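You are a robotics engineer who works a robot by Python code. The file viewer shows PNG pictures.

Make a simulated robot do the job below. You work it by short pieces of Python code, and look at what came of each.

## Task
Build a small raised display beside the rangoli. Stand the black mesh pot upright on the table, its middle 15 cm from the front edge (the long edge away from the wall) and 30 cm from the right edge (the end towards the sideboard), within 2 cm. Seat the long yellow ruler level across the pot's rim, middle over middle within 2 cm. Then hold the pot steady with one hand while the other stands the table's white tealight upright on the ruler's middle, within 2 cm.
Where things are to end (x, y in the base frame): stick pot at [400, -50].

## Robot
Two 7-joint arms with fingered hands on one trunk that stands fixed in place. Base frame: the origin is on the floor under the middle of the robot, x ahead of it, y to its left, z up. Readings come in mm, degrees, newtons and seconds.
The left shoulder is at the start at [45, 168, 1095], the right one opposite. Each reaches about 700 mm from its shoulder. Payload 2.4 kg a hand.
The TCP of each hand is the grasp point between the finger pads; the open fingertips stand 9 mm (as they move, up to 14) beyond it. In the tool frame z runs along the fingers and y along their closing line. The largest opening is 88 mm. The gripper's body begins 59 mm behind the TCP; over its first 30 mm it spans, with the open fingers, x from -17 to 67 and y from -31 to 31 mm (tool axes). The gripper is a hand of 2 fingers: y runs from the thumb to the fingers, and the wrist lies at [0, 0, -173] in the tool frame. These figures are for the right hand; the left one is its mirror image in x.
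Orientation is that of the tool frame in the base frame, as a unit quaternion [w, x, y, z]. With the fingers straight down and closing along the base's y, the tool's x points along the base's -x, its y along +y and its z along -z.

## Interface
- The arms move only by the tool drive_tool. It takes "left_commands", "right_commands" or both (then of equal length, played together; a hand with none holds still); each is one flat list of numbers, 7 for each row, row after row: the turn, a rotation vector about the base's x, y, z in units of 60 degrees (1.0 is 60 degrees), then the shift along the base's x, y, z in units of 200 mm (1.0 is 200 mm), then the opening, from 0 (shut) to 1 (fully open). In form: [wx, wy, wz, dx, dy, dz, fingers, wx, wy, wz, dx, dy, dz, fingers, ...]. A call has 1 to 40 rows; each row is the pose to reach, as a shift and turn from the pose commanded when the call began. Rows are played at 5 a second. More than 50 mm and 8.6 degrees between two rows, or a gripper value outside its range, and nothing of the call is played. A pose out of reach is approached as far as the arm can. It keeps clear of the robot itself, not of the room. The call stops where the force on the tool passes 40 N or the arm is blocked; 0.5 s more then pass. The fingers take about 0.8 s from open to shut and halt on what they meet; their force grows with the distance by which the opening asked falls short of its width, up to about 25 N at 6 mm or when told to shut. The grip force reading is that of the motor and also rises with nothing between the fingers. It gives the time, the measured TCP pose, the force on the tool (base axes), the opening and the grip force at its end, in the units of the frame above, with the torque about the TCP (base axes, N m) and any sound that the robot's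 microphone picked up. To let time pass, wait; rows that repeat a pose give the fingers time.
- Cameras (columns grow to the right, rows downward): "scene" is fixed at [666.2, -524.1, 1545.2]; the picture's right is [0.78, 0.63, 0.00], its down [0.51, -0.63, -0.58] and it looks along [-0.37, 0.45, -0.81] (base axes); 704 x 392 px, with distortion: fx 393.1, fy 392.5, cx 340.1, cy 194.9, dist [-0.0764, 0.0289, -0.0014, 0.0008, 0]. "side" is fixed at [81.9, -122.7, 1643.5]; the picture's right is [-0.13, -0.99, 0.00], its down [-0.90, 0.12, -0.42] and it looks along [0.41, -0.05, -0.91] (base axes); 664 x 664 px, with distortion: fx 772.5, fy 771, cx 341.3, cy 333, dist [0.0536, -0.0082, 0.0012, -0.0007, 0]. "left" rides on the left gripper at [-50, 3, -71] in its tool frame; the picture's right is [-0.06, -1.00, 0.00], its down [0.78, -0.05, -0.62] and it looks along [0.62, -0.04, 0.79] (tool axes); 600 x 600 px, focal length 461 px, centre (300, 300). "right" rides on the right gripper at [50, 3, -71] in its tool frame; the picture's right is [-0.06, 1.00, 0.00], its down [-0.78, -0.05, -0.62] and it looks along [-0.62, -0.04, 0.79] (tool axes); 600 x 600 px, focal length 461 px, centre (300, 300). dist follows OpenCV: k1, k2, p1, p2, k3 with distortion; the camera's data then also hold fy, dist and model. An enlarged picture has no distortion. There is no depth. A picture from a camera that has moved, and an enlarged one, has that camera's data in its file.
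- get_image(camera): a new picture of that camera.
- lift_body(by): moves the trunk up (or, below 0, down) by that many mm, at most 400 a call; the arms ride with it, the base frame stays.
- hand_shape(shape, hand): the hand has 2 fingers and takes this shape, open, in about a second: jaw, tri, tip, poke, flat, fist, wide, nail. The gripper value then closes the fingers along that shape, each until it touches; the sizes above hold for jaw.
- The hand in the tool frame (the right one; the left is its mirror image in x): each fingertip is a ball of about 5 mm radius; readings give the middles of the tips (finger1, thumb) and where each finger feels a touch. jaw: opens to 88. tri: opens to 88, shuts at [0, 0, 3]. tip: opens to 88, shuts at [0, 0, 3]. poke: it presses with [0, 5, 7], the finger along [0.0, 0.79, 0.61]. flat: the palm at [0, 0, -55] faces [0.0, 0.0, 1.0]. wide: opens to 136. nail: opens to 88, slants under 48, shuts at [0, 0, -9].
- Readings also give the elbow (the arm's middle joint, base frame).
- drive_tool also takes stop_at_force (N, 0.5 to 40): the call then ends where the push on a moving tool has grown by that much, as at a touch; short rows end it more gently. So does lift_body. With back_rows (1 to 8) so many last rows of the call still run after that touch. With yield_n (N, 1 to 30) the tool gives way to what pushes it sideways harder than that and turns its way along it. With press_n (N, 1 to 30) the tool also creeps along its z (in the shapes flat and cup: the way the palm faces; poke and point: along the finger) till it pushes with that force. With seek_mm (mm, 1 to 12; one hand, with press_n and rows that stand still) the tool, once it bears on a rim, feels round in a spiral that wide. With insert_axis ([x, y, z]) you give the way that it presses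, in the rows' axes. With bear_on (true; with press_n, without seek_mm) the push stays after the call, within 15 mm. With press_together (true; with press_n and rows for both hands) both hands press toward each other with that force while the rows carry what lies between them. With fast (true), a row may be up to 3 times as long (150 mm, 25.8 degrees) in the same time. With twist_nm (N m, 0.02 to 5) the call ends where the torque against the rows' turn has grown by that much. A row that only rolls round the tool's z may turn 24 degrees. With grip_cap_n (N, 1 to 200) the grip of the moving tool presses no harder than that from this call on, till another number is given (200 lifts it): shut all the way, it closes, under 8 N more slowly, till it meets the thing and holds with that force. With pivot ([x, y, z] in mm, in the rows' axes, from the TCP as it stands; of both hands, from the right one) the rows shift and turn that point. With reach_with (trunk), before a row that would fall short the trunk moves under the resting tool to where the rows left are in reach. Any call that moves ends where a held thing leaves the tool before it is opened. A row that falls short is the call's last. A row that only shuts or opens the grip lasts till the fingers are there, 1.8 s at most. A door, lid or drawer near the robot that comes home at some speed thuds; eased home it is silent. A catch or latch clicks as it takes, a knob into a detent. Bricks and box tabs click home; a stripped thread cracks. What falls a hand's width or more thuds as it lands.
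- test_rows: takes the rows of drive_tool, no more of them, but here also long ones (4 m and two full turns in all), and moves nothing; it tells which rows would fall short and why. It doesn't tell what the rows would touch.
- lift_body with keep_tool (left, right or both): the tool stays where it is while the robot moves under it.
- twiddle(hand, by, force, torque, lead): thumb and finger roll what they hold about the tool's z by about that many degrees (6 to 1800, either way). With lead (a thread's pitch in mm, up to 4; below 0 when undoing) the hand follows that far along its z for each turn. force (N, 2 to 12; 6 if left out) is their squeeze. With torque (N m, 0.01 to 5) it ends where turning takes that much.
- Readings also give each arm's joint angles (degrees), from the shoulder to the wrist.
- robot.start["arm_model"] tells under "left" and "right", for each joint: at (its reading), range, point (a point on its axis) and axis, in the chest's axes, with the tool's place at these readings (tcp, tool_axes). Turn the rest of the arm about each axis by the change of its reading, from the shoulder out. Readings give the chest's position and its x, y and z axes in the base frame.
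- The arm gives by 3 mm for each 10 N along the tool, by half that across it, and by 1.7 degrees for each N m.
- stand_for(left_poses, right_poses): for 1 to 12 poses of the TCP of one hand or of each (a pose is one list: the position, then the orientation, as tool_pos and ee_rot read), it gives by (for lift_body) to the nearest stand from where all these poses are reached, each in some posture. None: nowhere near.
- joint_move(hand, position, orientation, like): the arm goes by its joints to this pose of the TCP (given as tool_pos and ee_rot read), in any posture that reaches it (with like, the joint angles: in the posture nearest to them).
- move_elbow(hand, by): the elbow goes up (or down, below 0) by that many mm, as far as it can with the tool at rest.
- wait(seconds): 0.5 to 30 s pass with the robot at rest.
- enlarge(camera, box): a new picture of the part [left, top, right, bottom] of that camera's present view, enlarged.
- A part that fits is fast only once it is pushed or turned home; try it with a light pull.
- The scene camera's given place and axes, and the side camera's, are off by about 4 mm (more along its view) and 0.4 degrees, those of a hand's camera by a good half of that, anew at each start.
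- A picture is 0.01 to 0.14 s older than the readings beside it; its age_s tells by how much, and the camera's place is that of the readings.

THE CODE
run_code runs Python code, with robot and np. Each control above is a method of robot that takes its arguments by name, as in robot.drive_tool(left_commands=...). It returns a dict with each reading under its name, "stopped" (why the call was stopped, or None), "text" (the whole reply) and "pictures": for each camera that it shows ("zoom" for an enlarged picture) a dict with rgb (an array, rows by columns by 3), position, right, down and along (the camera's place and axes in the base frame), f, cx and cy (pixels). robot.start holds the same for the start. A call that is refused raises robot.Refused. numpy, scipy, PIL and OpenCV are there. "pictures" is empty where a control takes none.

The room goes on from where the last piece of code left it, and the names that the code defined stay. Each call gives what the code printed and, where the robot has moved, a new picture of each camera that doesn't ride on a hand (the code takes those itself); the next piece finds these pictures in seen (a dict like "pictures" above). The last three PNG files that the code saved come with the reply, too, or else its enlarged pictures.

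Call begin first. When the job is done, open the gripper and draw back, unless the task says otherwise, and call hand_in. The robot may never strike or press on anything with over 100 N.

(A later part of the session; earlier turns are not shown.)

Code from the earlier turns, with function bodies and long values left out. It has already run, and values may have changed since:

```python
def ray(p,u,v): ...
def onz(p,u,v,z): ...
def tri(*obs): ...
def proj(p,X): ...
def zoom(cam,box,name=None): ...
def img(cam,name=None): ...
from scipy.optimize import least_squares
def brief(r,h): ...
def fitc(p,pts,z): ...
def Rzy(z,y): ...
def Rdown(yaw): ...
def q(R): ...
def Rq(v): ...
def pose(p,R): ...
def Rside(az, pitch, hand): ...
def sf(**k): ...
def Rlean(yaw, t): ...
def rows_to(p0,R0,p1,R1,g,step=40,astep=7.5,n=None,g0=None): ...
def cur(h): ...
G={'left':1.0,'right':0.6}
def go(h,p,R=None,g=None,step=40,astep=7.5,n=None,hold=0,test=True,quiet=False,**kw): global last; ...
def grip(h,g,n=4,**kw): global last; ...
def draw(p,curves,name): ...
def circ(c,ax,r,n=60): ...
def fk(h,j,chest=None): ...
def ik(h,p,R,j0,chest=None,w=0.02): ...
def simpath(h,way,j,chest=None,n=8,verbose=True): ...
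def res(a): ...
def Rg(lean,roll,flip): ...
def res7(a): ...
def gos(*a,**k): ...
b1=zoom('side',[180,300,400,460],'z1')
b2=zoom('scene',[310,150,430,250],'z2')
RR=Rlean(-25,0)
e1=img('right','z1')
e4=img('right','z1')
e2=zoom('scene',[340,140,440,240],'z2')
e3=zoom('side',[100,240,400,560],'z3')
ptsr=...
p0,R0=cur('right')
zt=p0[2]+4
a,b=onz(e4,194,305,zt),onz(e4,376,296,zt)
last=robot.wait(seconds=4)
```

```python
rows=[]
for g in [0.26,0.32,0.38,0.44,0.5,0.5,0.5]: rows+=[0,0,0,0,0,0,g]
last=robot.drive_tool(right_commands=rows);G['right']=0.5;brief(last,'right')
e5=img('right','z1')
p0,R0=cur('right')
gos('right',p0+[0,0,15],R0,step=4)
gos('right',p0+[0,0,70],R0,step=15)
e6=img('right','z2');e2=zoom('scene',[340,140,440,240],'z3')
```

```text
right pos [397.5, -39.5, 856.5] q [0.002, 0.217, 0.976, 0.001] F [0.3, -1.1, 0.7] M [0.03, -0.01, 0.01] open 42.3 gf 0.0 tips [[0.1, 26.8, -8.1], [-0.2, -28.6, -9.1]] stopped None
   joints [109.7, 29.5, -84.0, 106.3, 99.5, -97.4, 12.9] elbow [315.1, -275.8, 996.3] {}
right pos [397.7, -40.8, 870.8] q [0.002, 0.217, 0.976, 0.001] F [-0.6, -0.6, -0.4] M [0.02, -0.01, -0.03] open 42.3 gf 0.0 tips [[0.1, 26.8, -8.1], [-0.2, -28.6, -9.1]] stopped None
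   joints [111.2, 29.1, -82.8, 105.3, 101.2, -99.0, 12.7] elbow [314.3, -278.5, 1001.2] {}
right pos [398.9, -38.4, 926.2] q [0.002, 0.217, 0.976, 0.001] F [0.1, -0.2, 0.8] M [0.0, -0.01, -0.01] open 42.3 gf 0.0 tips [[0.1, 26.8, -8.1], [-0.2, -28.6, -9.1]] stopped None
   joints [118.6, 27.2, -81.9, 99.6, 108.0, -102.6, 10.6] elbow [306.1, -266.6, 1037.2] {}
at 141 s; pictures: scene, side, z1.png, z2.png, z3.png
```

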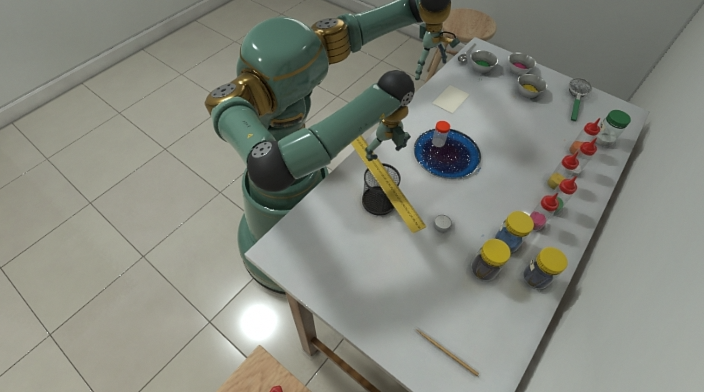

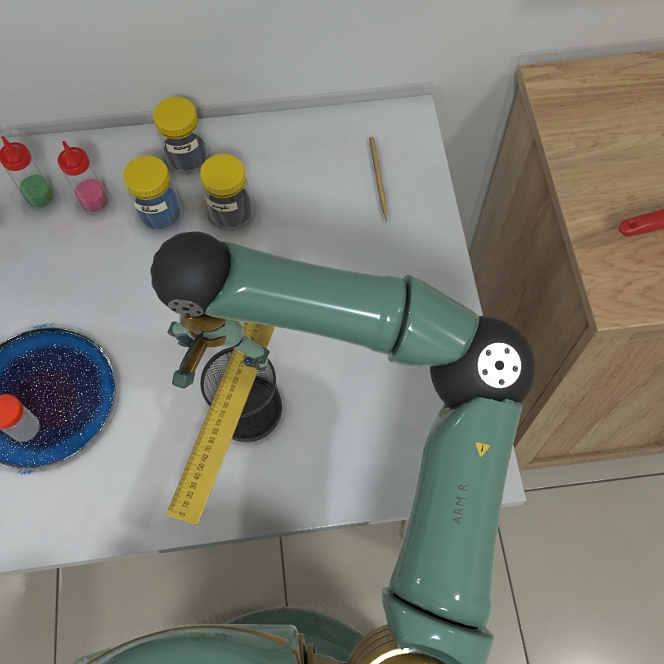

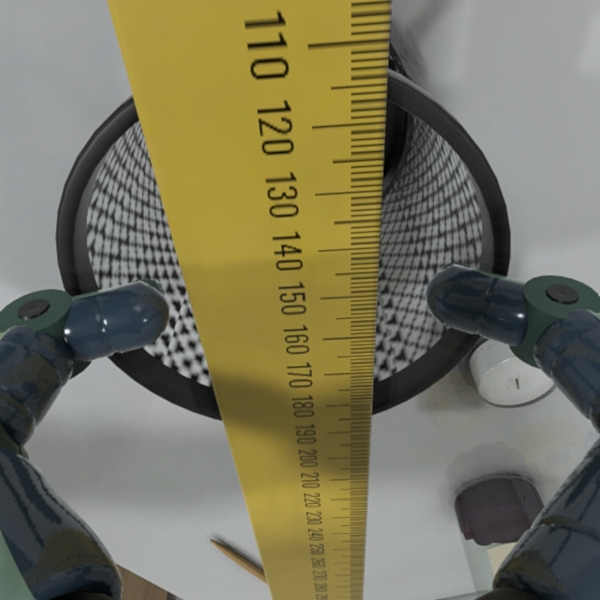

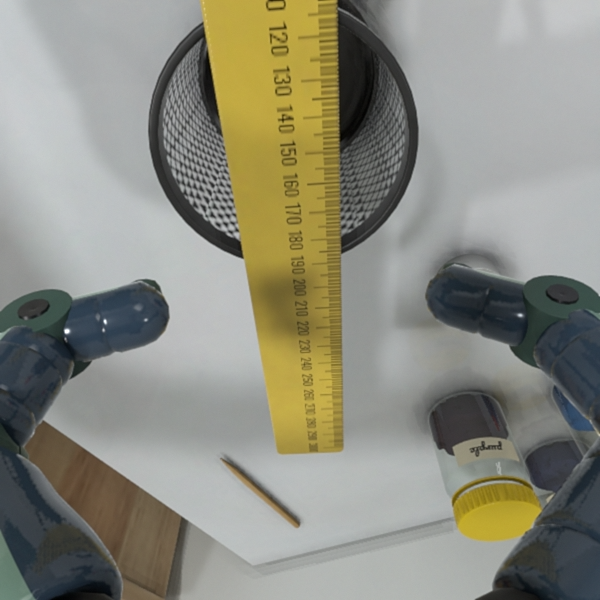

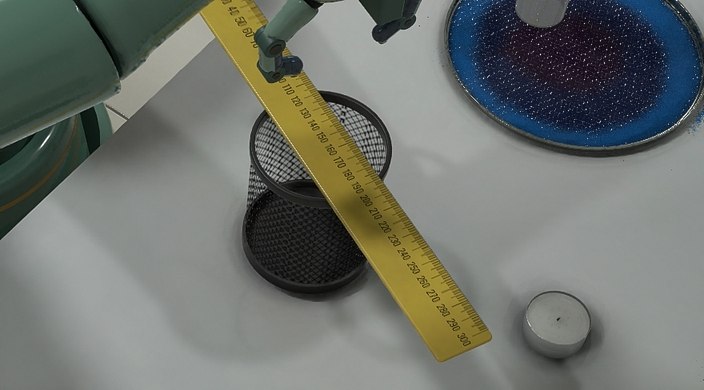

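```python
gos('right',[395,-190,915],Rlean(-100,0),step=25)
last=robot.hand_shape(shape='wide',hand='right');G['right']=1.0
gos('right',[385,-170,890],Rside(80,45,'right'),g=0.85,step=20,astep=6)
gos('right',[383,-140,840],Rside(80,10,'right'),step=15,astep=5)
f1=img('right','z1')
```

```text
right pos [395.0, -191.6, 916.2] q [-0.004, 0.764, 0.645, -0.001] F [0.0, 0.5, -0.3] M [-0.01, 0.01, 0.04] open 42.3 gf 0.1 tips [[0.1, 26.8, -8.1], [-0.2, -28.6, -9.1]] stopped None
   joints [123.8, 55.2, -89.7, 107.7, 108.6, -103.6, 64.5] elbow [234.0, -375.2, 1022.2] {}
right pos [384.3, -169.3, 889.1] q [-0.248, 0.71, 0.591, 0.292] F [0.4, -0.5, 0.0] M [0.02, 0.02, 0.04] open 115.3 gf 0.1 tips [[0.1, 62.6, -4.7], [0.7, -62.4, -4.9]] stopped None
   joints [105.2, 77.3, -81.7, 116.1, 126.3, -66.4, 46.1] elbow [153.5, -426.2, 965.8] {}
right pos [385.0, -140.7, 840.1] q [-0.409, 0.588, 0.493, 0.494] F [-0.1, -0.3, 0.4] M [0.0, -0.04, 0.0] open 117.5 gf 0.1 tips [[0.1, 62.6, -4.7], [0.1, -63.3, -5.5]] stopped None
   joints [65.1, 79.3, -67.9, 115.2, 163.6, -43.4, -3.6] elbow [138.1, -429.5, 919.6] {}
at 148 s; pictures: scene, side, z1.png
```

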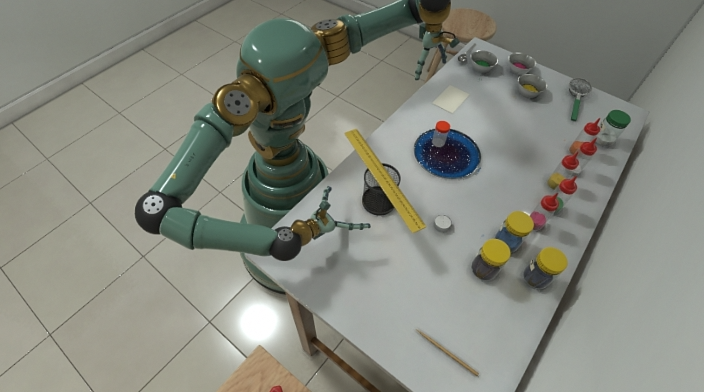

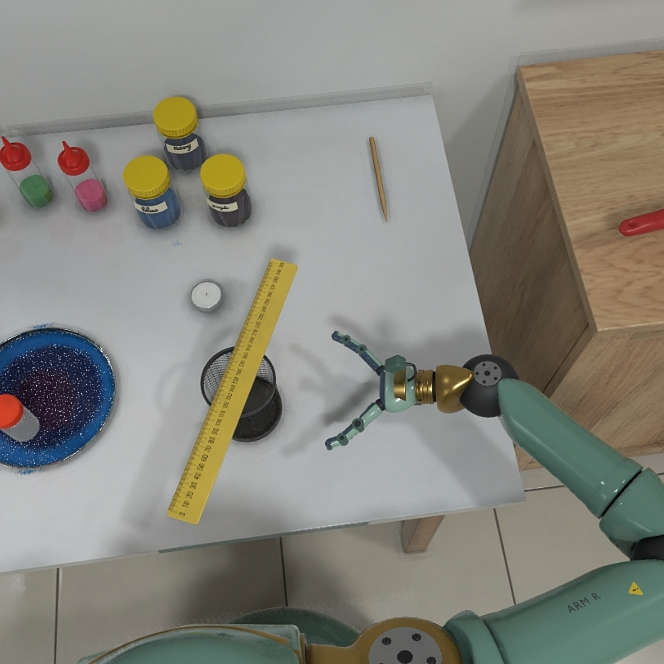

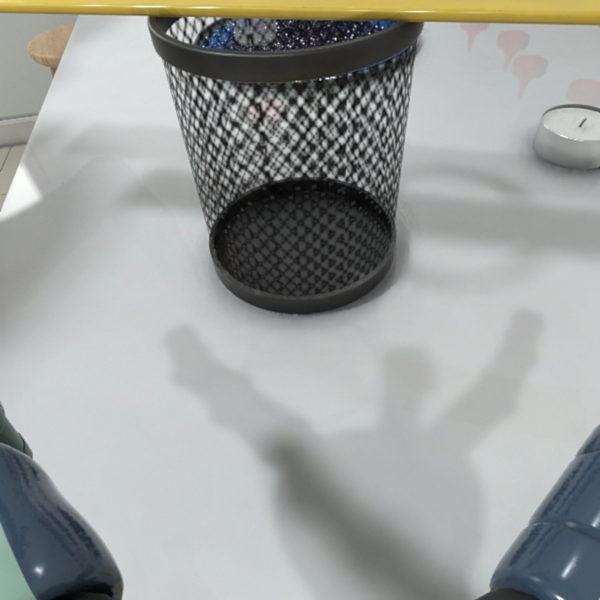

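```python
print(fitc(f1,[(210,256),(228,292),(260,309),(295,314),(335,311),(368,296),(395,258)],760))
PC=np.array([398.7,-45.0,0])
RH=Rside(80,4,'right');zH=RH.apply([0,0,1])
TH=PC+[0,0,814]+zH*9
gos('right',TH-zH*80,RH,step=10,astep=3)
gos('right',TH-zH*30,RH,step=8,hold=2)
f2=img('right','z1');zoom('side',[180,300,400,460],'z2');
```

```text
(array([400.8, -40. ,  43.1]), np.float64(0.5))
right pos [385.0, -115.8, 818.3] q [-0.439, 0.559, 0.469, 0.524] F [-0.1, 0.4, -0.4] M [-0.01, 0.02, -0.02] open 117.5 gf 0.1 tips [[0.1, 62.6, -4.7], [0.1, -63.3, -5.5]] stopped None
   joints [48.8, 72.1, -56.0, 113.7, 165.2, -41.5, -10.3] elbow [143.7, -416.9, 881.1] {}
right pos [394.3, -66.5, 816.6] q [-0.441, 0.561, 0.47, 0.52] F [-0.5, -0.3, -1.2] M [-0.06, -0.03, 0.01] open 117.5 gf 0.1 tips [[0.1, 62.6, -4.7], [0.1, -63.3, -5.5]] stopped None
   joints [46.2, 61.2, -50.4, 115.1, 147.5, -35.2, 5.5] elbow [169.5, -393.2, 841.7] {}
at 151 s; pictures: scene, side, z1.png, z2.png
```

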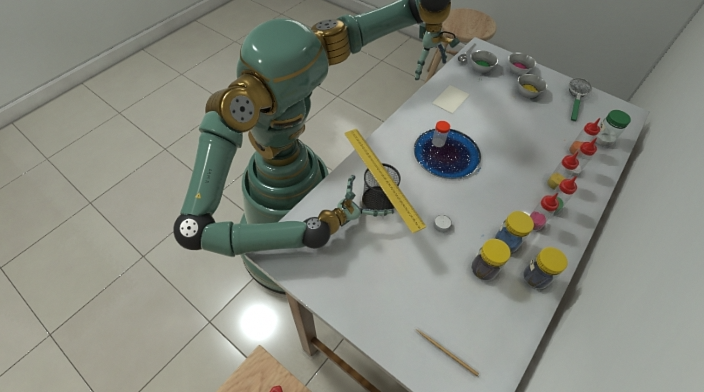

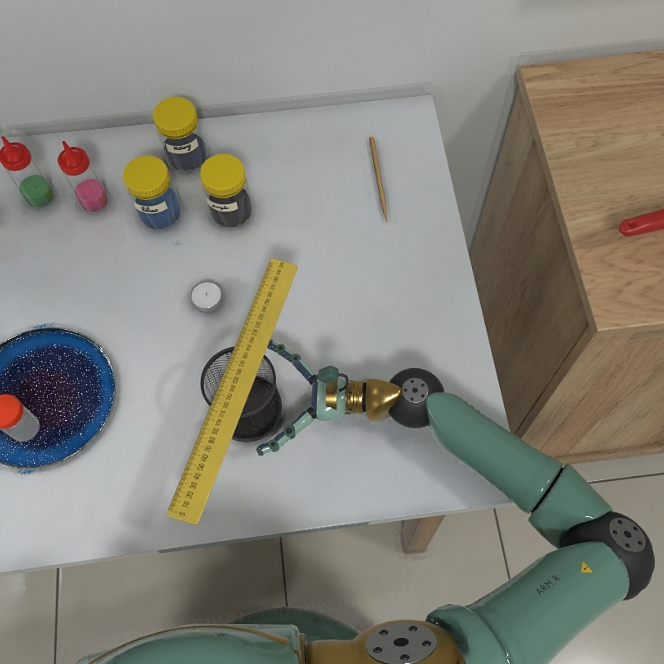

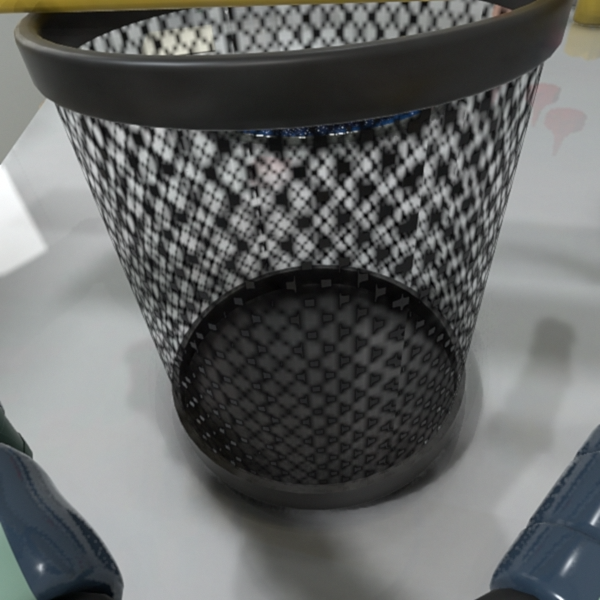

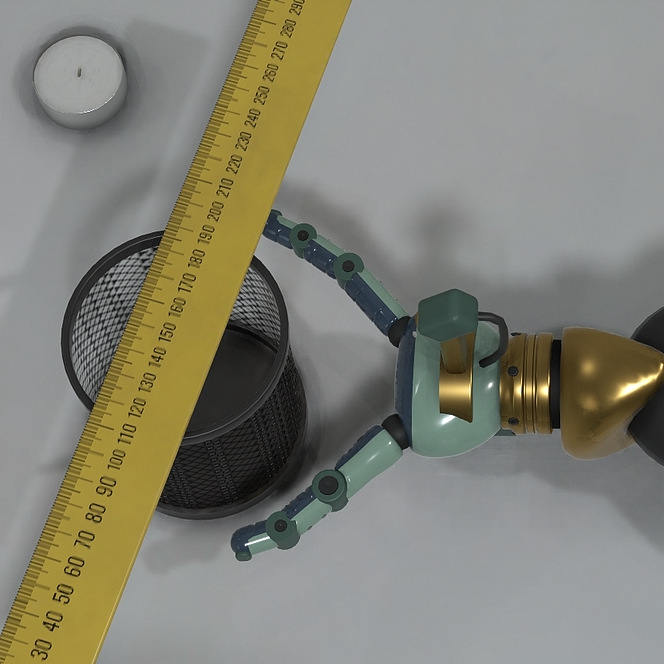

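```python
def rs(a):
    out=[]
    for u,v in [(55,105),(170,375),(544,62),(468,365)]:
        o,d=ray(f2,u,v);n=np.cross(d,[0,0,1]);n/=np.linalg.norm(n);out.append(abs((o-[a[0],a[1],800])@n)-39.2)
    return out
s=least_squares(rs,[399,-45]);print(s.x,s.fun)
PC=np.array([*s.x,0]);TH=PC+[0,0,816]+zH*7
gos('right',TH,RH,step=5,stop_at_force=2.5)
if last['right_elbow'][2]<855:
    last=robot.move_elbow(hand='right',by=float(865-last['right_elbow'][2]));brief(last,'right')
f3=img('right','z1')
TE=np.array([548,-8,770.])
RT=Rlean(-22,20);zT=RT.apply([0,0,1])
print(robot.test_rows(left_commands=rows_to(*cur('left'),TE-zT*110,RT,1.0))['text'])
print(robot.test_rows(left_commands=rows_to(*cur('left'),TE,RT,1.0))['text'])
print(ik('left',TE,RT,np.array(last['left_joint angles'])))
```

```text
[399.99875697 -45.75350194] [ 0.34061318 -0.34896903 -0.44011537  0.43268764]
right pos [401.1, -37.2, 814.5] q [-0.438, 0.558, 0.471, 0.523] F [0.9, 0.4, -0.5] M [0.02, 0.02, 0.0] open 117.5 gf 0.1 tips [[0.1, 62.6, -4.7], [0.1, -63.3, -5.5]] stopped None
   joints [50.0, 56.4, -54.5, 114.7, 142.1, -31.3, 9.4] elbow [185.1, -380.8, 834.5] {}
right pos [401.2, -37.3, 815.0] q [-0.438, 0.559, 0.471, 0.523] F [0.5, 0.8, 0.5] M [0.0, -0.02, -0.01] open 117.5 gf 0.0 tips [[0.1, 62.6, -4.7], [0.1, -63.3, -5.5]] stopped None
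   joints [60.2, 59.3, -67.4, 114.6, 155.6, -27.9, -1.8] elbow [198.1, -385.2, 857.1] {}
every row is in reach
left fingertips at the last pose, as now bent (base frame): [[533.0, 50.0, 871.0], [496.0, -42.0, 871.0]]
every row is in reach
left fingertips at the last pose, as now bent (base frame): [[568.0, 35.0, 767.0], [531.0, -56.0, 767.0]]
(array([  95.,   14.,  -84.,   72., -109.,   76.,  -53.]), 0.0)
at 153 s; pictures: scene, side, z1.png
```

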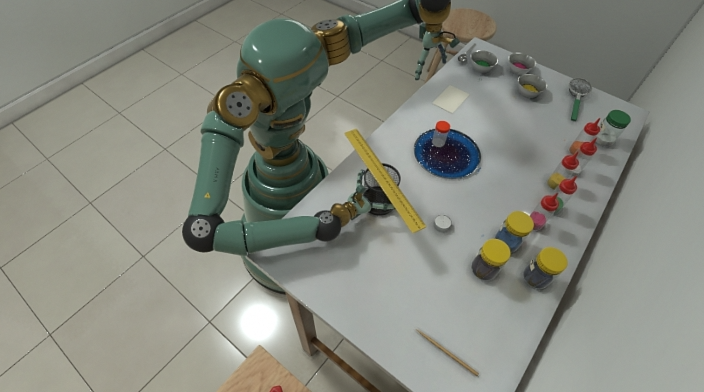

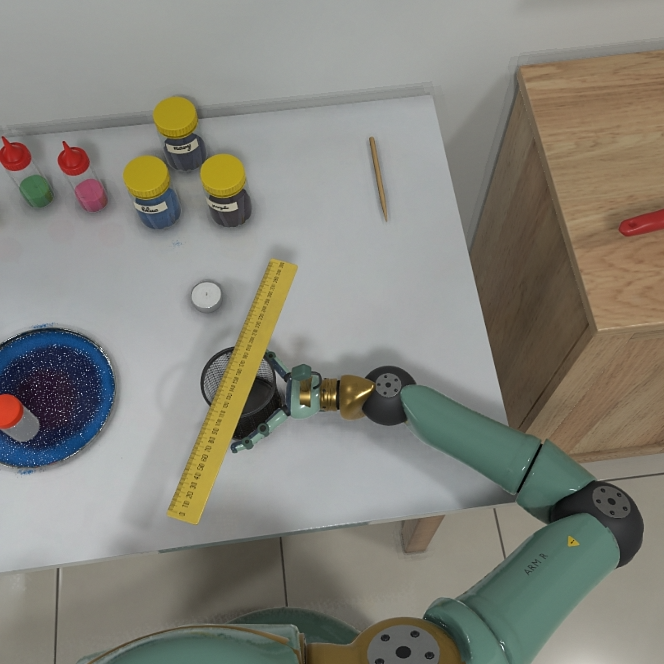

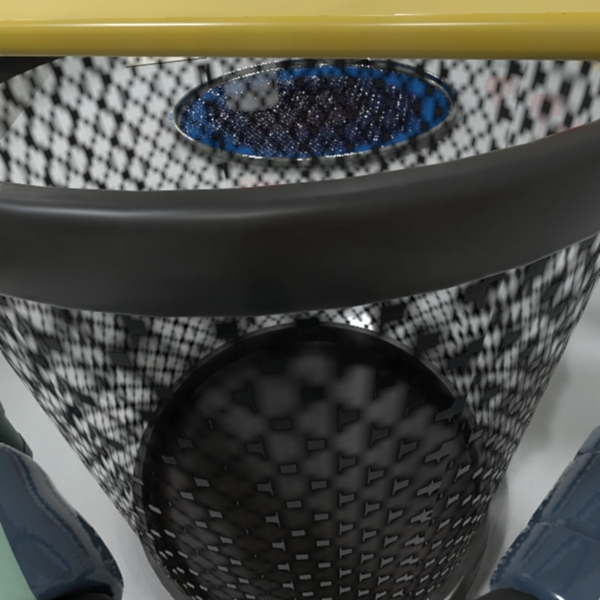

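```python
RT=Rlean(-25,15);zT=RT.apply([0,0,1])
gos('left',[505,20,930],RT,g=0.68,step=25)
gos('left',TE-zT*75,RT,step=15,hold=2)
brief(last,'right')
g1=img('left','z1')
```

```text
left pos [506.5, 17.5, 928.4] q [0.129, 0.215, 0.968, -0.028] F [0.3, 1.3, 1.3] M [-0.01, 0.0, 0.01] open 59.2 gf 0.0 tips [[0.1, 35.1, 4.3], [-0.8, -34.5, 3.2]] stopped None
   joints [115.4, 19.9, -80.6, 79.0, -88.6, 93.8, -54.9] elbow [322.9, 233.9, 1019.8] {}
left pos [529.7, 0.2, 843.5] q [0.127, 0.214, 0.968, -0.03] F [-0.7, 0.1, 0.5] M [-0.02, 0.01, 0.03] open 59.2 gf 0.1 tips [[0.1, 35.1, 4.3], [-0.8, -34.5, 3.2]] stopped None
   joints [106.3, 16.4, -85.2, 75.0, -95.3, 84.6, -56.1] elbow [334.0, 217.5, 980.8] {}
right pos [402.8, -37.0, 814.1] q [-0.437, 0.559, 0.471, 0.524] F [-0.5, -1.1, 0.5] M [-0.03, -0.02, -0.03] open 117.5 gf 0.0 tips [[0.1, 62.6, -4.7], [0.1, -63.3, -5.5]] stopped None
   joints [60.0, 59.4, -67.2, 114.7, 155.5, -28.0, -1.8] elbow [195.8, -387.8, 858.2] {}
at 158 s; pictures: scene, side, z1.png
```

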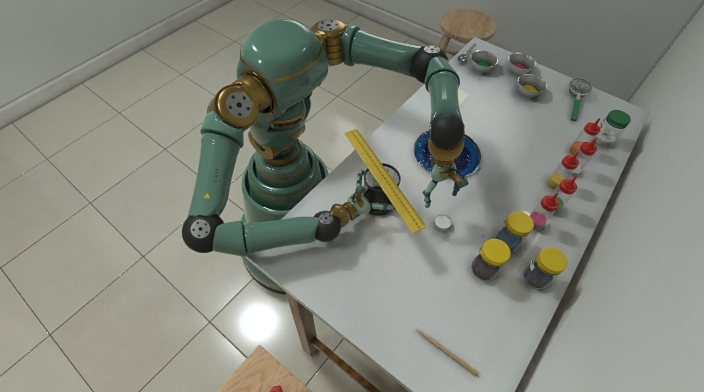

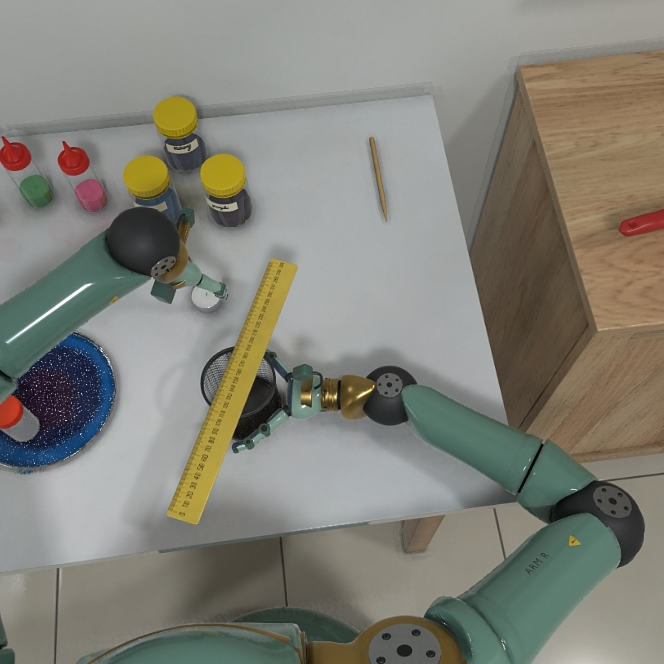

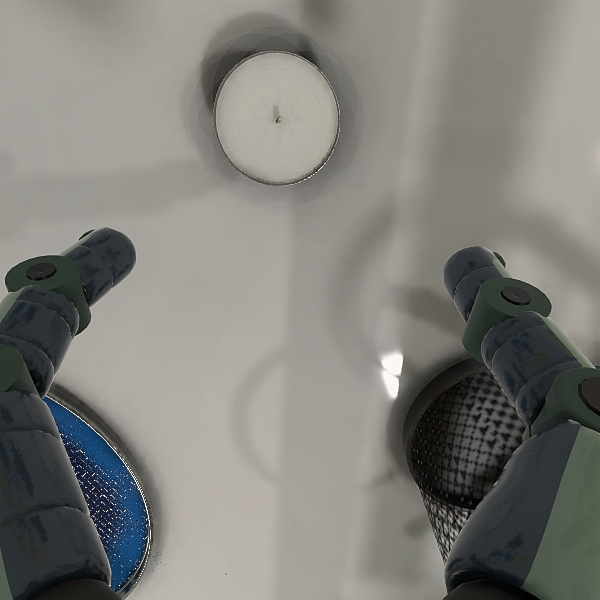

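```python
tp=[(214,117),(340,118),(277,51),(277,185),(232,70),(322,70),(233,166),(322,165)]
for z in [774,776,778,780]: print(z,fitc(g1,tp,z))
print(tri((g1,277,118),(e6 if 0 else b1,79,76),(b2,634,280)))
print('tips check',proj(g1,cur('left')[0]+cur('left')[1].apply([[0,35.1,4.3],[-0.8,-34.5,3.2]])))
gos('right',TH+[-0.5,0,0],RH,g=0.72,n=3,hold=1)
rows=[]
for g in [0.68,0.65,0.62,0.59,0.56,0.52,0.48,0.45,0.45,0.45]: rows+=[0,0,0,0,0,0,g]
last=robot.drive_tool(right_commands=rows,grip_cap_n=5);G['right']=0.45;brief(last,'right');print(last['right_mean force'])
f4=img('right','z1');f5=zoom('side',[180,300,400,460],'z2');
```

```text
774 (array([555.7,  -3.6,  19.1]), np.float64(0.3))
776 (array([555.7,  -3.7,  18.9]), np.float64(0.3))
778 (array([555.8,  -3.7,  18.6]), np.float64(0.3))
780 (array([555.8,  -3.8,  18.3]), np.float64(0.3))
(array([552.5,  -6.9, 774.6]), [5.0, 3.9, 3.3])
tips check [[119.90858875 259.53570302]
 [478.29345272 277.94255363]]
right pos [399.6, -39.8, 815.3] q [-0.439, 0.561, 0.47, 0.521] F [-0.1, -0.4, -0.1] M [0.02, -0.01, -0.02] open 96.0 gf 0.0 tips [[1.1, 53.8, 0.9], [-1.2, -54.2, 0.3]] stopped None
   joints [56.4, 59.2, -62.4, 115.6, 149.9, -28.8, 3.9] elbow [192.4, -388.6, 849.1] {}
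right pos [399.6, -39.7, 815.4] q [-0.439, 0.561, 0.471, 0.52] F [0.0, -0.3, 0.0] M [0.01, 0.01, 0.01] open 80.0 gf 5.1 tips [[-0.1, 43.5, 5.0], [-0.9, -43.2, 4.0]] stopped None
   joints [56.4, 59.2, -62.4, 115.7, 149.9, -28.8, 3.9] elbow [192.4, -388.6, 849.1] {'right_touch': [[0.7, 38.3, 2.1], [0.4, -39.8, -9.3]]}
[-0.04, 0.13, -0.14]
at 162 s; pictures: scene, side, z1.png, z2.png
```

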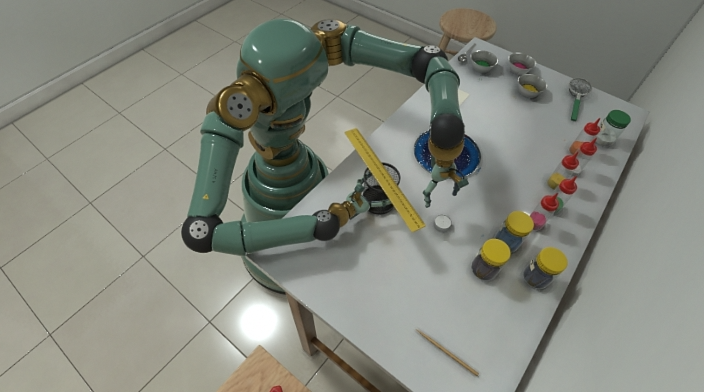

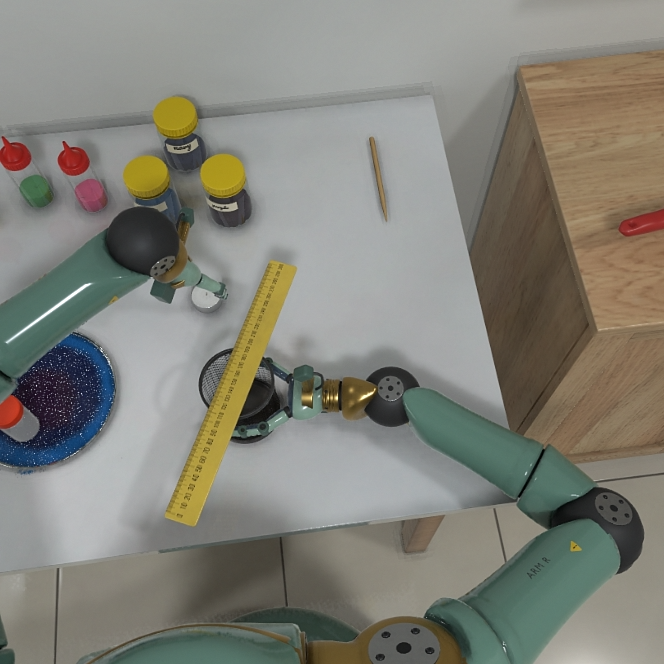

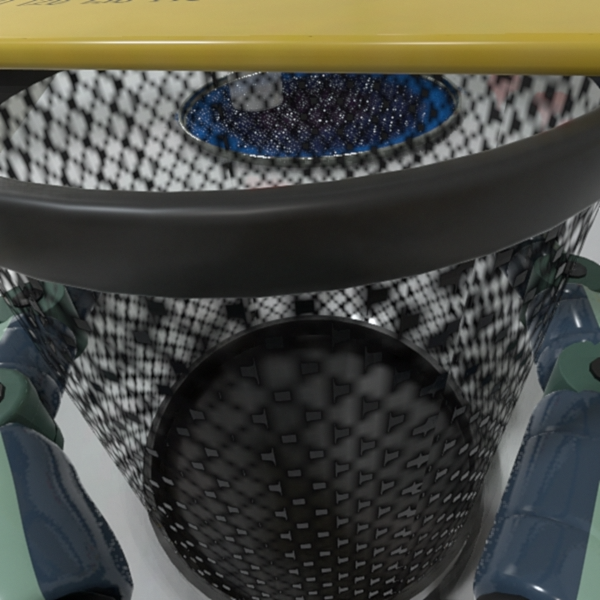

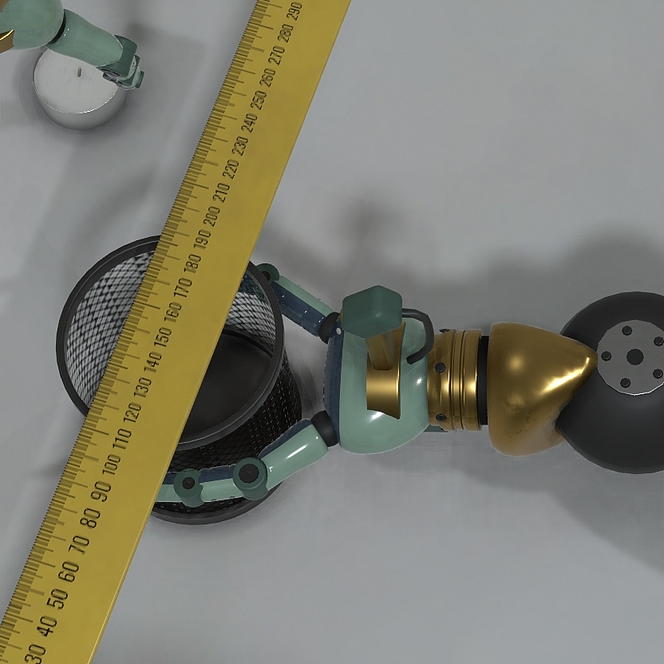

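```python
TE=np.array([554,-4.9,769.5])-zT*3.5
gos('left',TE-zT*25,RT,step=10,hold=1)
gos('left',TE,RT,step=4,stop_at_force=2.5,hold=2)
brief(last,'right')
g2=img('left','z1')
p0,R0=cur('left');print(proj(g2,p0+R0.apply(last['left_fingertips'])),p0+R0.apply(last['left_fingertips']))
zoom('scene',[400,180,480,250],'z2');
```

```text
left pos [548.1, -1.0, 797.3] q [0.128, 0.214, 0.968, -0.026] F [-0.2, 0.6, 0.2] M [-0.02, 0.01, -0.02] open 59.2 gf 0.2 tips [[0.1, 35.1, 4.3], [-0.8, -34.5, 3.2]] stopped None
   joints [101.6, 14.1, -87.6, 69.5, -98.7, 79.4, -59.0] elbow [339.0, 206.5, 957.3] {'right_touch': [[-0.2, 39.3, 2.0], [0.3, -40.1, -9.2]]}
left pos [552.3, -3.7, 773.0] q [0.128, 0.214, 0.968, -0.026] F [0.5, 0.2, 0.7] M [0.0, 0.02, 0.0] open 59.2 gf 0.1 tips [[0.1, 35.1, 4.3], [-0.8, -34.5, 3.2]] stopped None
   joints [99.1, 12.7, -88.7, 67.0, -100.1, 76.8, -59.8] elbow [337.1, 198.9, 943.6] {'right_touch': [[0.1, 39.3, 1.8], [0.0, -39.7, -9.1]]}
right pos [399.6, -39.8, 815.4] q [-0.44, 0.56, 0.471, 0.52] F [-1.2, 0.7, -0.2] M [0.0, 0.02, -0.01] open 79.9 gf 5.2 tips [[-0.1, 43.5, 5.0], [-0.9, -43.2, 4.0]] stopped None
   joints [56.4, 59.2, -62.4, 115.7, 149.9, -28.8, 3.9] elbow [192.4, -388.6, 849.1] {'right_touch': [[0.1, 39.3, 1.8], [0.0, -39.7, -9.1]]}
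[[112.93113713 258.10659722]
 [465.29812332 275.66559003]] [[568.00775293  27.72597352 768.97698044]
 [539.23310397 -35.65562908 769.96289635]]
at 166 s; pictures: scene, side, z1.png, z2.png
```

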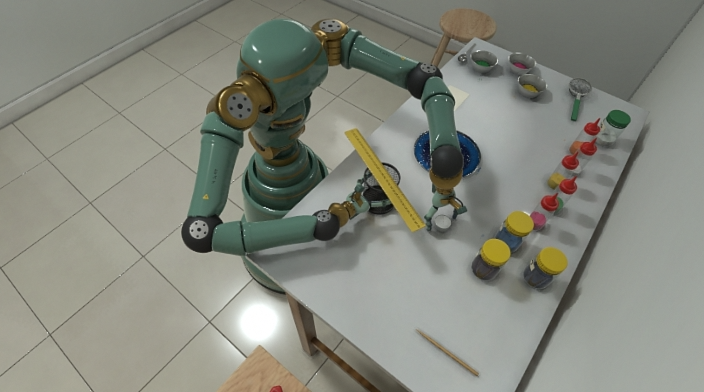

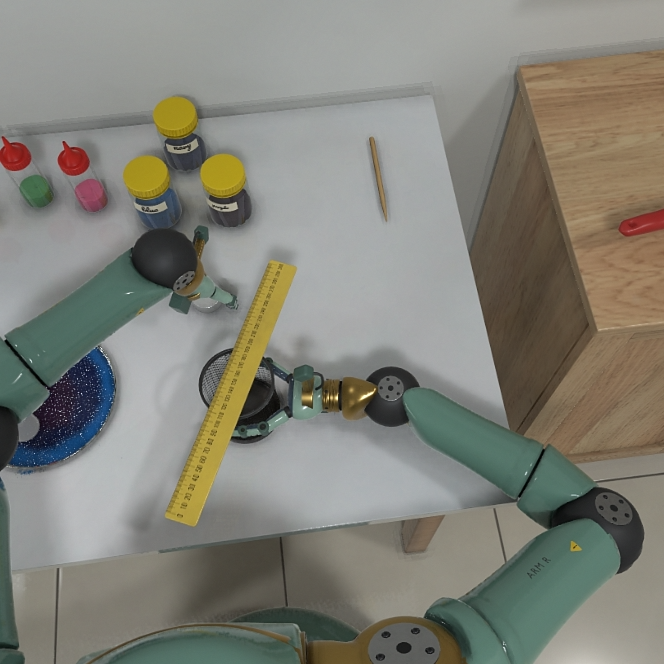

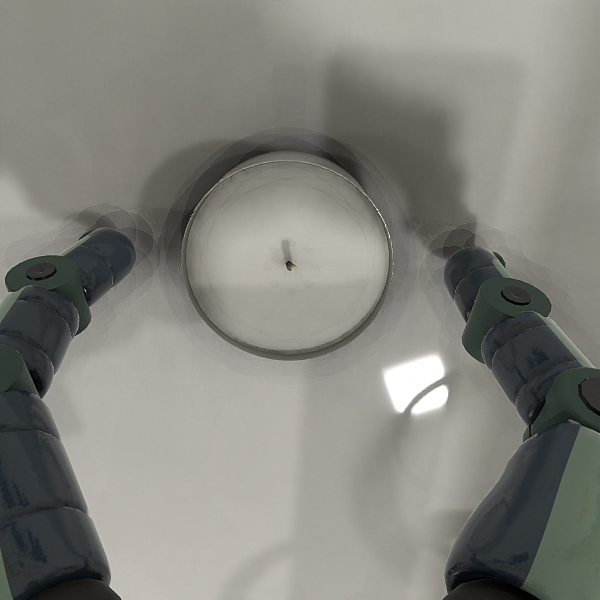

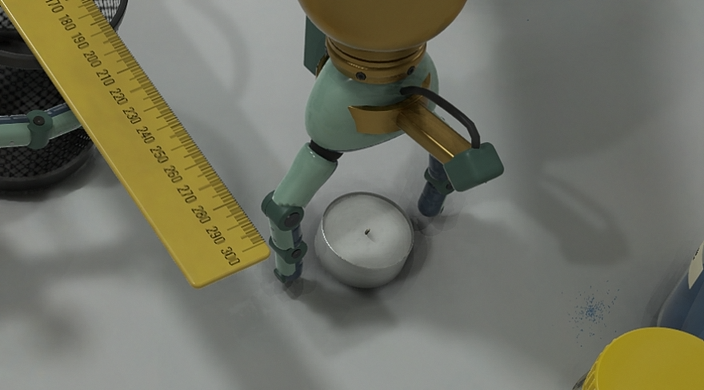

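```python
tp2=[(181,256),(394,258),(287,160),(287,360),(215,186),(360,188),(210,328),(364,329)]
for z in [775,777]:
    c,_=fitc(g2,tp2,z);print(z,c,_)
    A=onz(g2,107,255,769.0);Bt=onz(g2,471,273,770.0);mid=(A+Bt)/2
    print(A,Bt,'offset fwd/left',(c[:2]-mid[:2])@[0.906,-0.423],(c[:2]-mid[:2])@[0.423,0.906])
```

```text
775 [555.2  -4.1  19.5] 0.2
[568.99668707  28.47879853 769.        ] [539.38153494 -36.83049997 770.        ] offset fwd/left 0.8837805704928673 0.4963267987672749
777 [555.9  -4.4  19. ] 0.2
[568.99668707  28.47879853 769.        ] [539.38153494 -36.83049997 770.        ] offset fwd/left 1.6448805704928058 0.5206267987672455
at 166 s; pictures: none, as the robot has not moved
```

```python
p0,R0=cur('left')
gos('left',p0+[1.4,-0.1,-0.3],R0,g=0.52,n=3,hold=2)
r=grip('left',0.2,n=8,grip_cap_n=4)
g3=img('left','z1')
p0,R0=cur('left')
gos('left',p0+[0,0,10],R0,step=4,hold=2)
g4=img('left','z2')
last=robot.wait(seconds=4);brief(last,'left');print(last.get('left_touch'))
g5=img('left','z3')
```

```text
left pos [553.2, -4.5, 771.8] q [0.128, 0.214, 0.968, -0.026] F [0.9, -0.7, -0.1] M [-0.02, -0.02, 0.02] open 45.6 gf 0.1 tips [[0.2, 29.0, 3.1], [0.1, -28.3, 2.9]] stopped None
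   joints [99.0, 12.3, -88.7, 66.0, -100.1, 76.7, -60.4] elbow [336.5, 198.0, 946.4] {'right_touch': [[0.3, 40.3, 2.7], [-0.3, -38.5, -7.6]]}
left pos [553.3, -4.5, 771.7] q [0.128, 0.214, 0.968, -0.026] F [-0.7, 0.0, 1.0] M [0.0, 0.02, 0.0] open 33.9 gf 4.2 tips [[0.0, 22.7, 2.5], [0.3, -21.8, 3.1]] stopped None
   joints [99.0, 12.3, -88.7, 66.0, -100.1, 76.7, -60.3] elbow [336.5, 198.0, 946.4] {'left_touch': [[-0.1, 19.6, 3.0], [0.6, -18.7, 3.2]], 'right_touch': [[0.0, 39.6, 2.2], [-0.8, -38.6, -9.6]]}
left pos [553.7, -5.4, 782.1] q [0.128, 0.214, 0.968, -0.026] F [0.5, -0.5, 0.4] M [0.03, 0.01, 0.04] open 33.9 gf 3.4 tips [[0.0, 22.7, 2.5], [0.3, -21.8, 3.1]] stopped None
   joints [100.1, 12.2, -88.2, 66.0, -99.4, 77.8, -60.5] elbow [339.6, 200.2, 952.2] {'left_touch': [[-0.1, 20.1, 2.4], [-0.3, -18.2, 3.3]], 'right_touch': [[0.2, 39.9, 1.8], [-0.3, -39.0, -8.9]]}
left pos [553.8, -5.4, 782.1] q [0.128, 0.214, 0.968, -0.026] F [0.2, 0.0, -1.2] M [0.01, -0.01, 0.01] open 33.9 gf 4.2 tips [[0.0, 22.7, 2.5], [0.3, -21.8, 3.1]] stopped None
   joints [100.1, 12.2, -88.2, 66.0, -99.4, 77.8, -60.5] elbow [339.6, 200.2, 952.2] {'left_touch': [[-1.1, 18.8, 2.7], [-0.1, -17.6, 2.8]], 'right_touch': [[0.3, 39.9, 1.6], [0.1, -39.1, -9.3]]}
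[[-1.1, 18.8, 2.7], [-0.1, -17.6, 2.8]]
at 175 s; pictures: scene, side, z1.png, z2.png, z3.png
```

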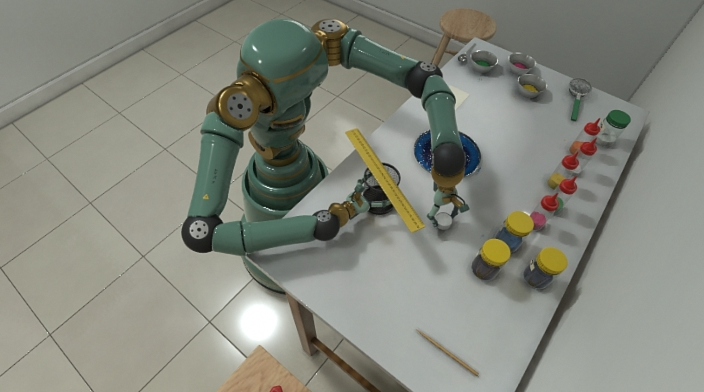

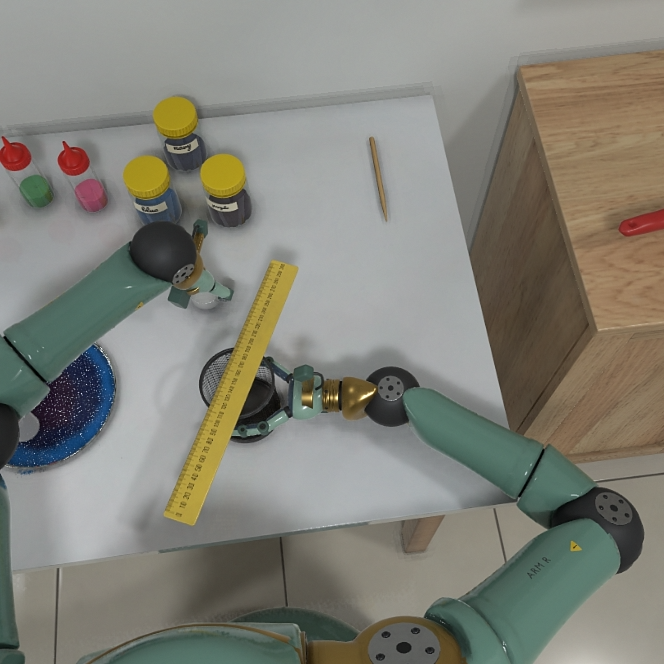

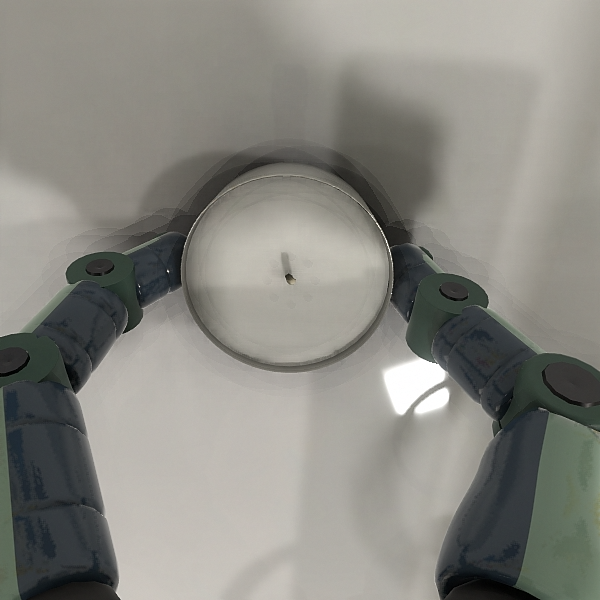

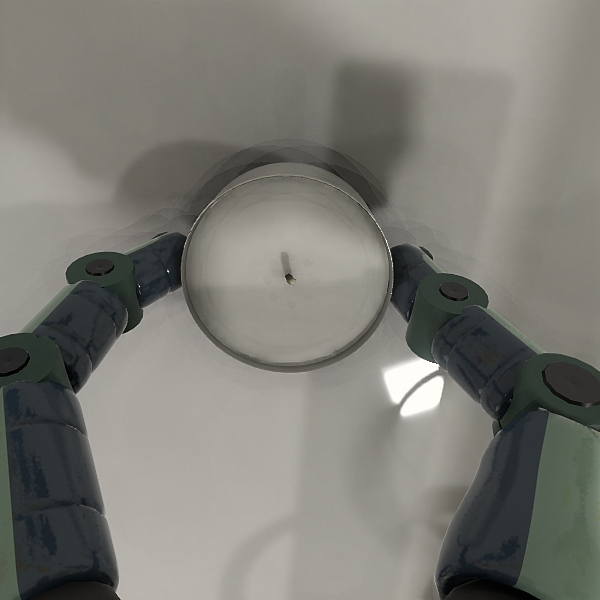

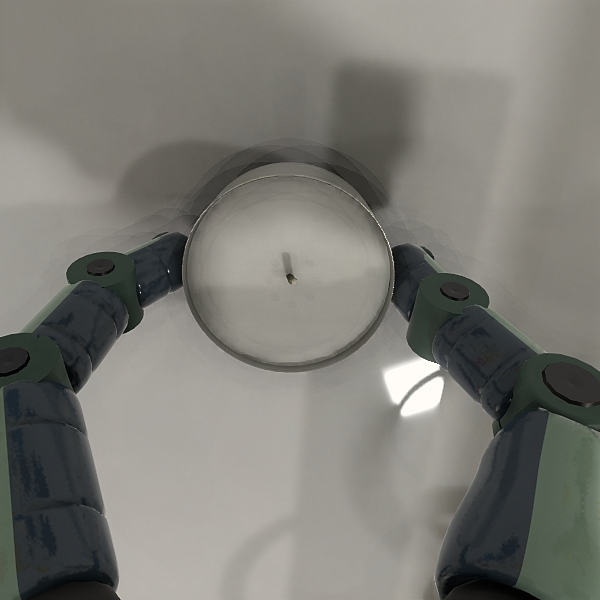

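```python
p0,R0=cur('left')
gos('left',[530,5,898],RT,step=12)
gos('left',[396,-42.5,896],RT,step=12,hold=2)
brief(last,'right')
g6=img('left','z1');g7=zoom('scene',[330,130,440,240],'z2');g8=zoom('side',[120,240,400,540],'z3')
```

```text
left pos [529.2, 3.9, 898.3] q [0.125, 0.214, 0.968, -0.028] F [-0.5, -0.2, 0.0] M [-0.02, 0.02, -0.01] open 33.9 gf 4.0 tips [[0.0, 22.7, 2.5], [0.3, -21.8, 3.1]] stopped None
   joints [111.9, 15.5, -82.0, 71.3, -91.5, 90.7, -58.6] elbow [329.7, 214.1, 1006.3] {'left_touch': [[0.1, 18.8, 3.0], [0.0, -17.2, 2.8]], 'right_touch': [[0.7, 38.6, 1.9], [-0.2, -39.8, -8.6]]}
left pos [395.7, -40.9, 895.3] q [0.129, 0.217, 0.967, -0.031] F [-0.5, 0.0, 0.7] M [0.01, 0.0, 0.03] open 33.9 gf 3.6 tips [[0.0, 22.7, 2.5], [0.3, -21.8, 3.1]] stopped None
   joints [113.0, 18.0, -80.6, 106.4, -89.1, 92.3, -26.2] elbow [325.9, 222.6, 1018.9] {'left_touch': [[0.4, 18.9, 3.3], [0.6, -18.1, 3.3]], 'right_touch': [[0.1, 38.7, 2.0], [-0.5, -40.0, -9.2]]}
right pos [399.5, -39.7, 815.1] q [-0.438, 0.562, 0.47, 0.521] F [-0.2, -0.3, 1.8] M [-0.04, -0.04, 0.02] open 80.2 gf 5.5 tips [[0.4, 42.8, 4.9], [-0.2, -43.9, 4.4]] stopped None
   joints [55.6, 58.7, -62.3, 114.8, 150.0, -29.2, 3.0] elbow [190.5, -384.8, 852.3] {'left_touch': [[0.4, 18.9, 3.3], [0.6, -18.1, 3.3]], 'right_touch': [[0.1, 38.7, 2.0], [-0.5, -40.0, -9.2]]}
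at 181 s; pictures: scene, side, z1.png, z2.png, z3.png
```

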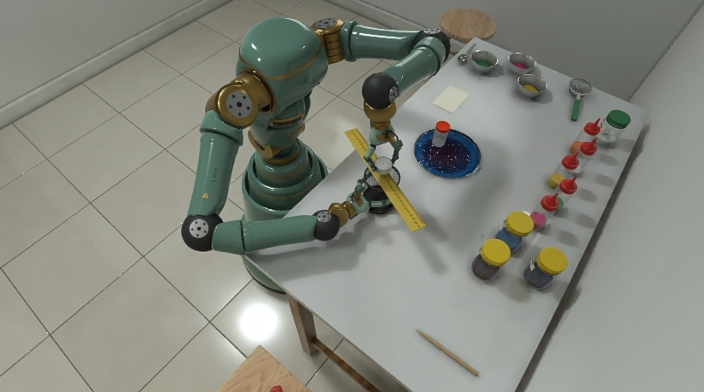

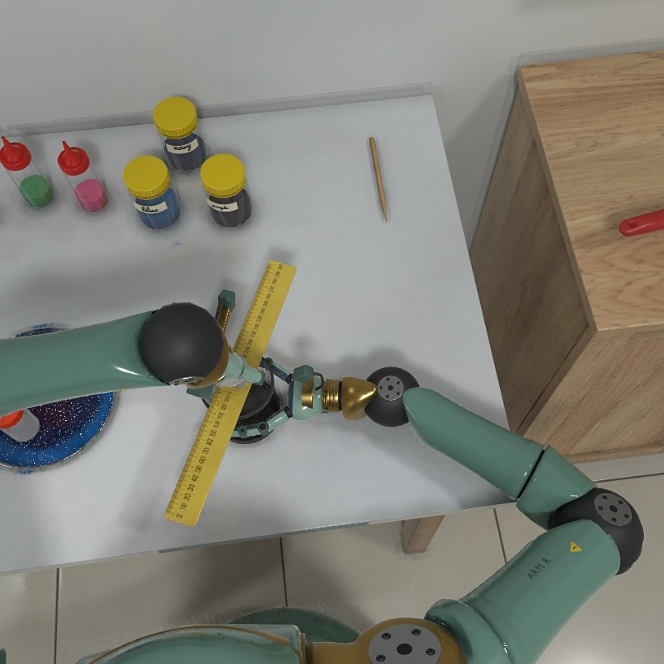

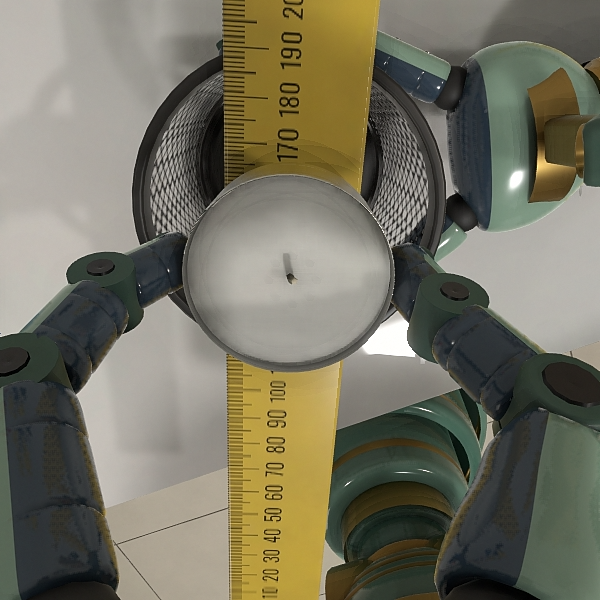

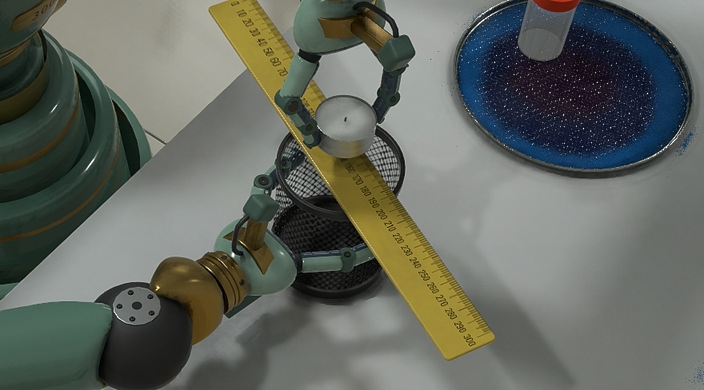

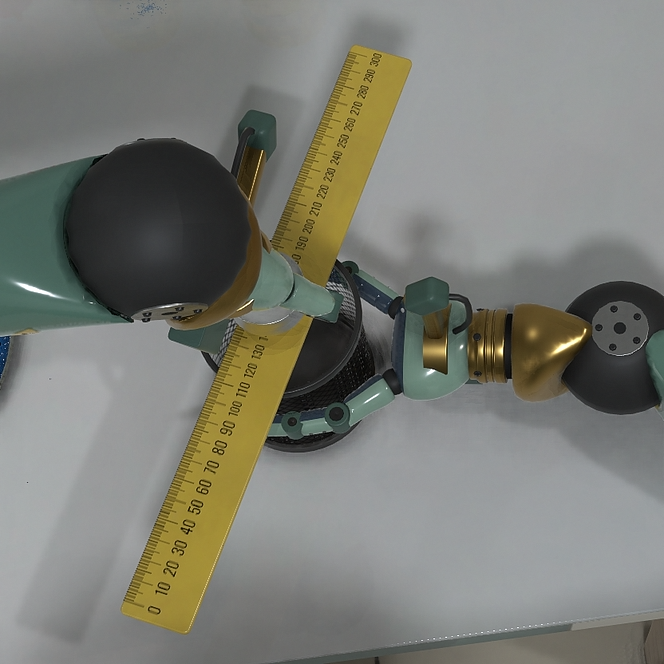

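```python
p0,R0=cur('left')
zr=861.5
m180=(onz(g6,223,95,zr)+onz(g6,372,101,zr))/2;m80=(onz(g6,228,443,zr)+onz(g6,335,448,zr))/2
print(m180,m80,np.linalg.norm(m180-m80),np.linalg.norm(onz(g6,223,95,zr)-onz(g6,372,101,zr)))
RM=m180+(m80-m180)*0.3
ct,_=fitc(g6,[(182,268),(395,270),(288,175),(288,372),(214,201),(362,202),(211,341),(366,341)],p0[2]+4.8)
print('ruler mid',RM,'tealight',ct,_)
print('pot',fitc(g6,[(132,190),(150,125),(190,77),(445,195),(430,130),(395,82),(140,250),(180,310)],859.5))
```

```text
[425.1897577  -53.30451985 861.5       ] [333.21101818 -10.59117365 861.5       ] 101.41261492732691 34.616070832722485
ruler mid [397.59613584 -40.49051599 861.5       ] tealight [397.3 -39.6  19.1] 0.2
pot (array([399.2, -40.6,  40.5]), np.float64(0.2))
at 181 s; pictures: none, as the robot has not moved
```

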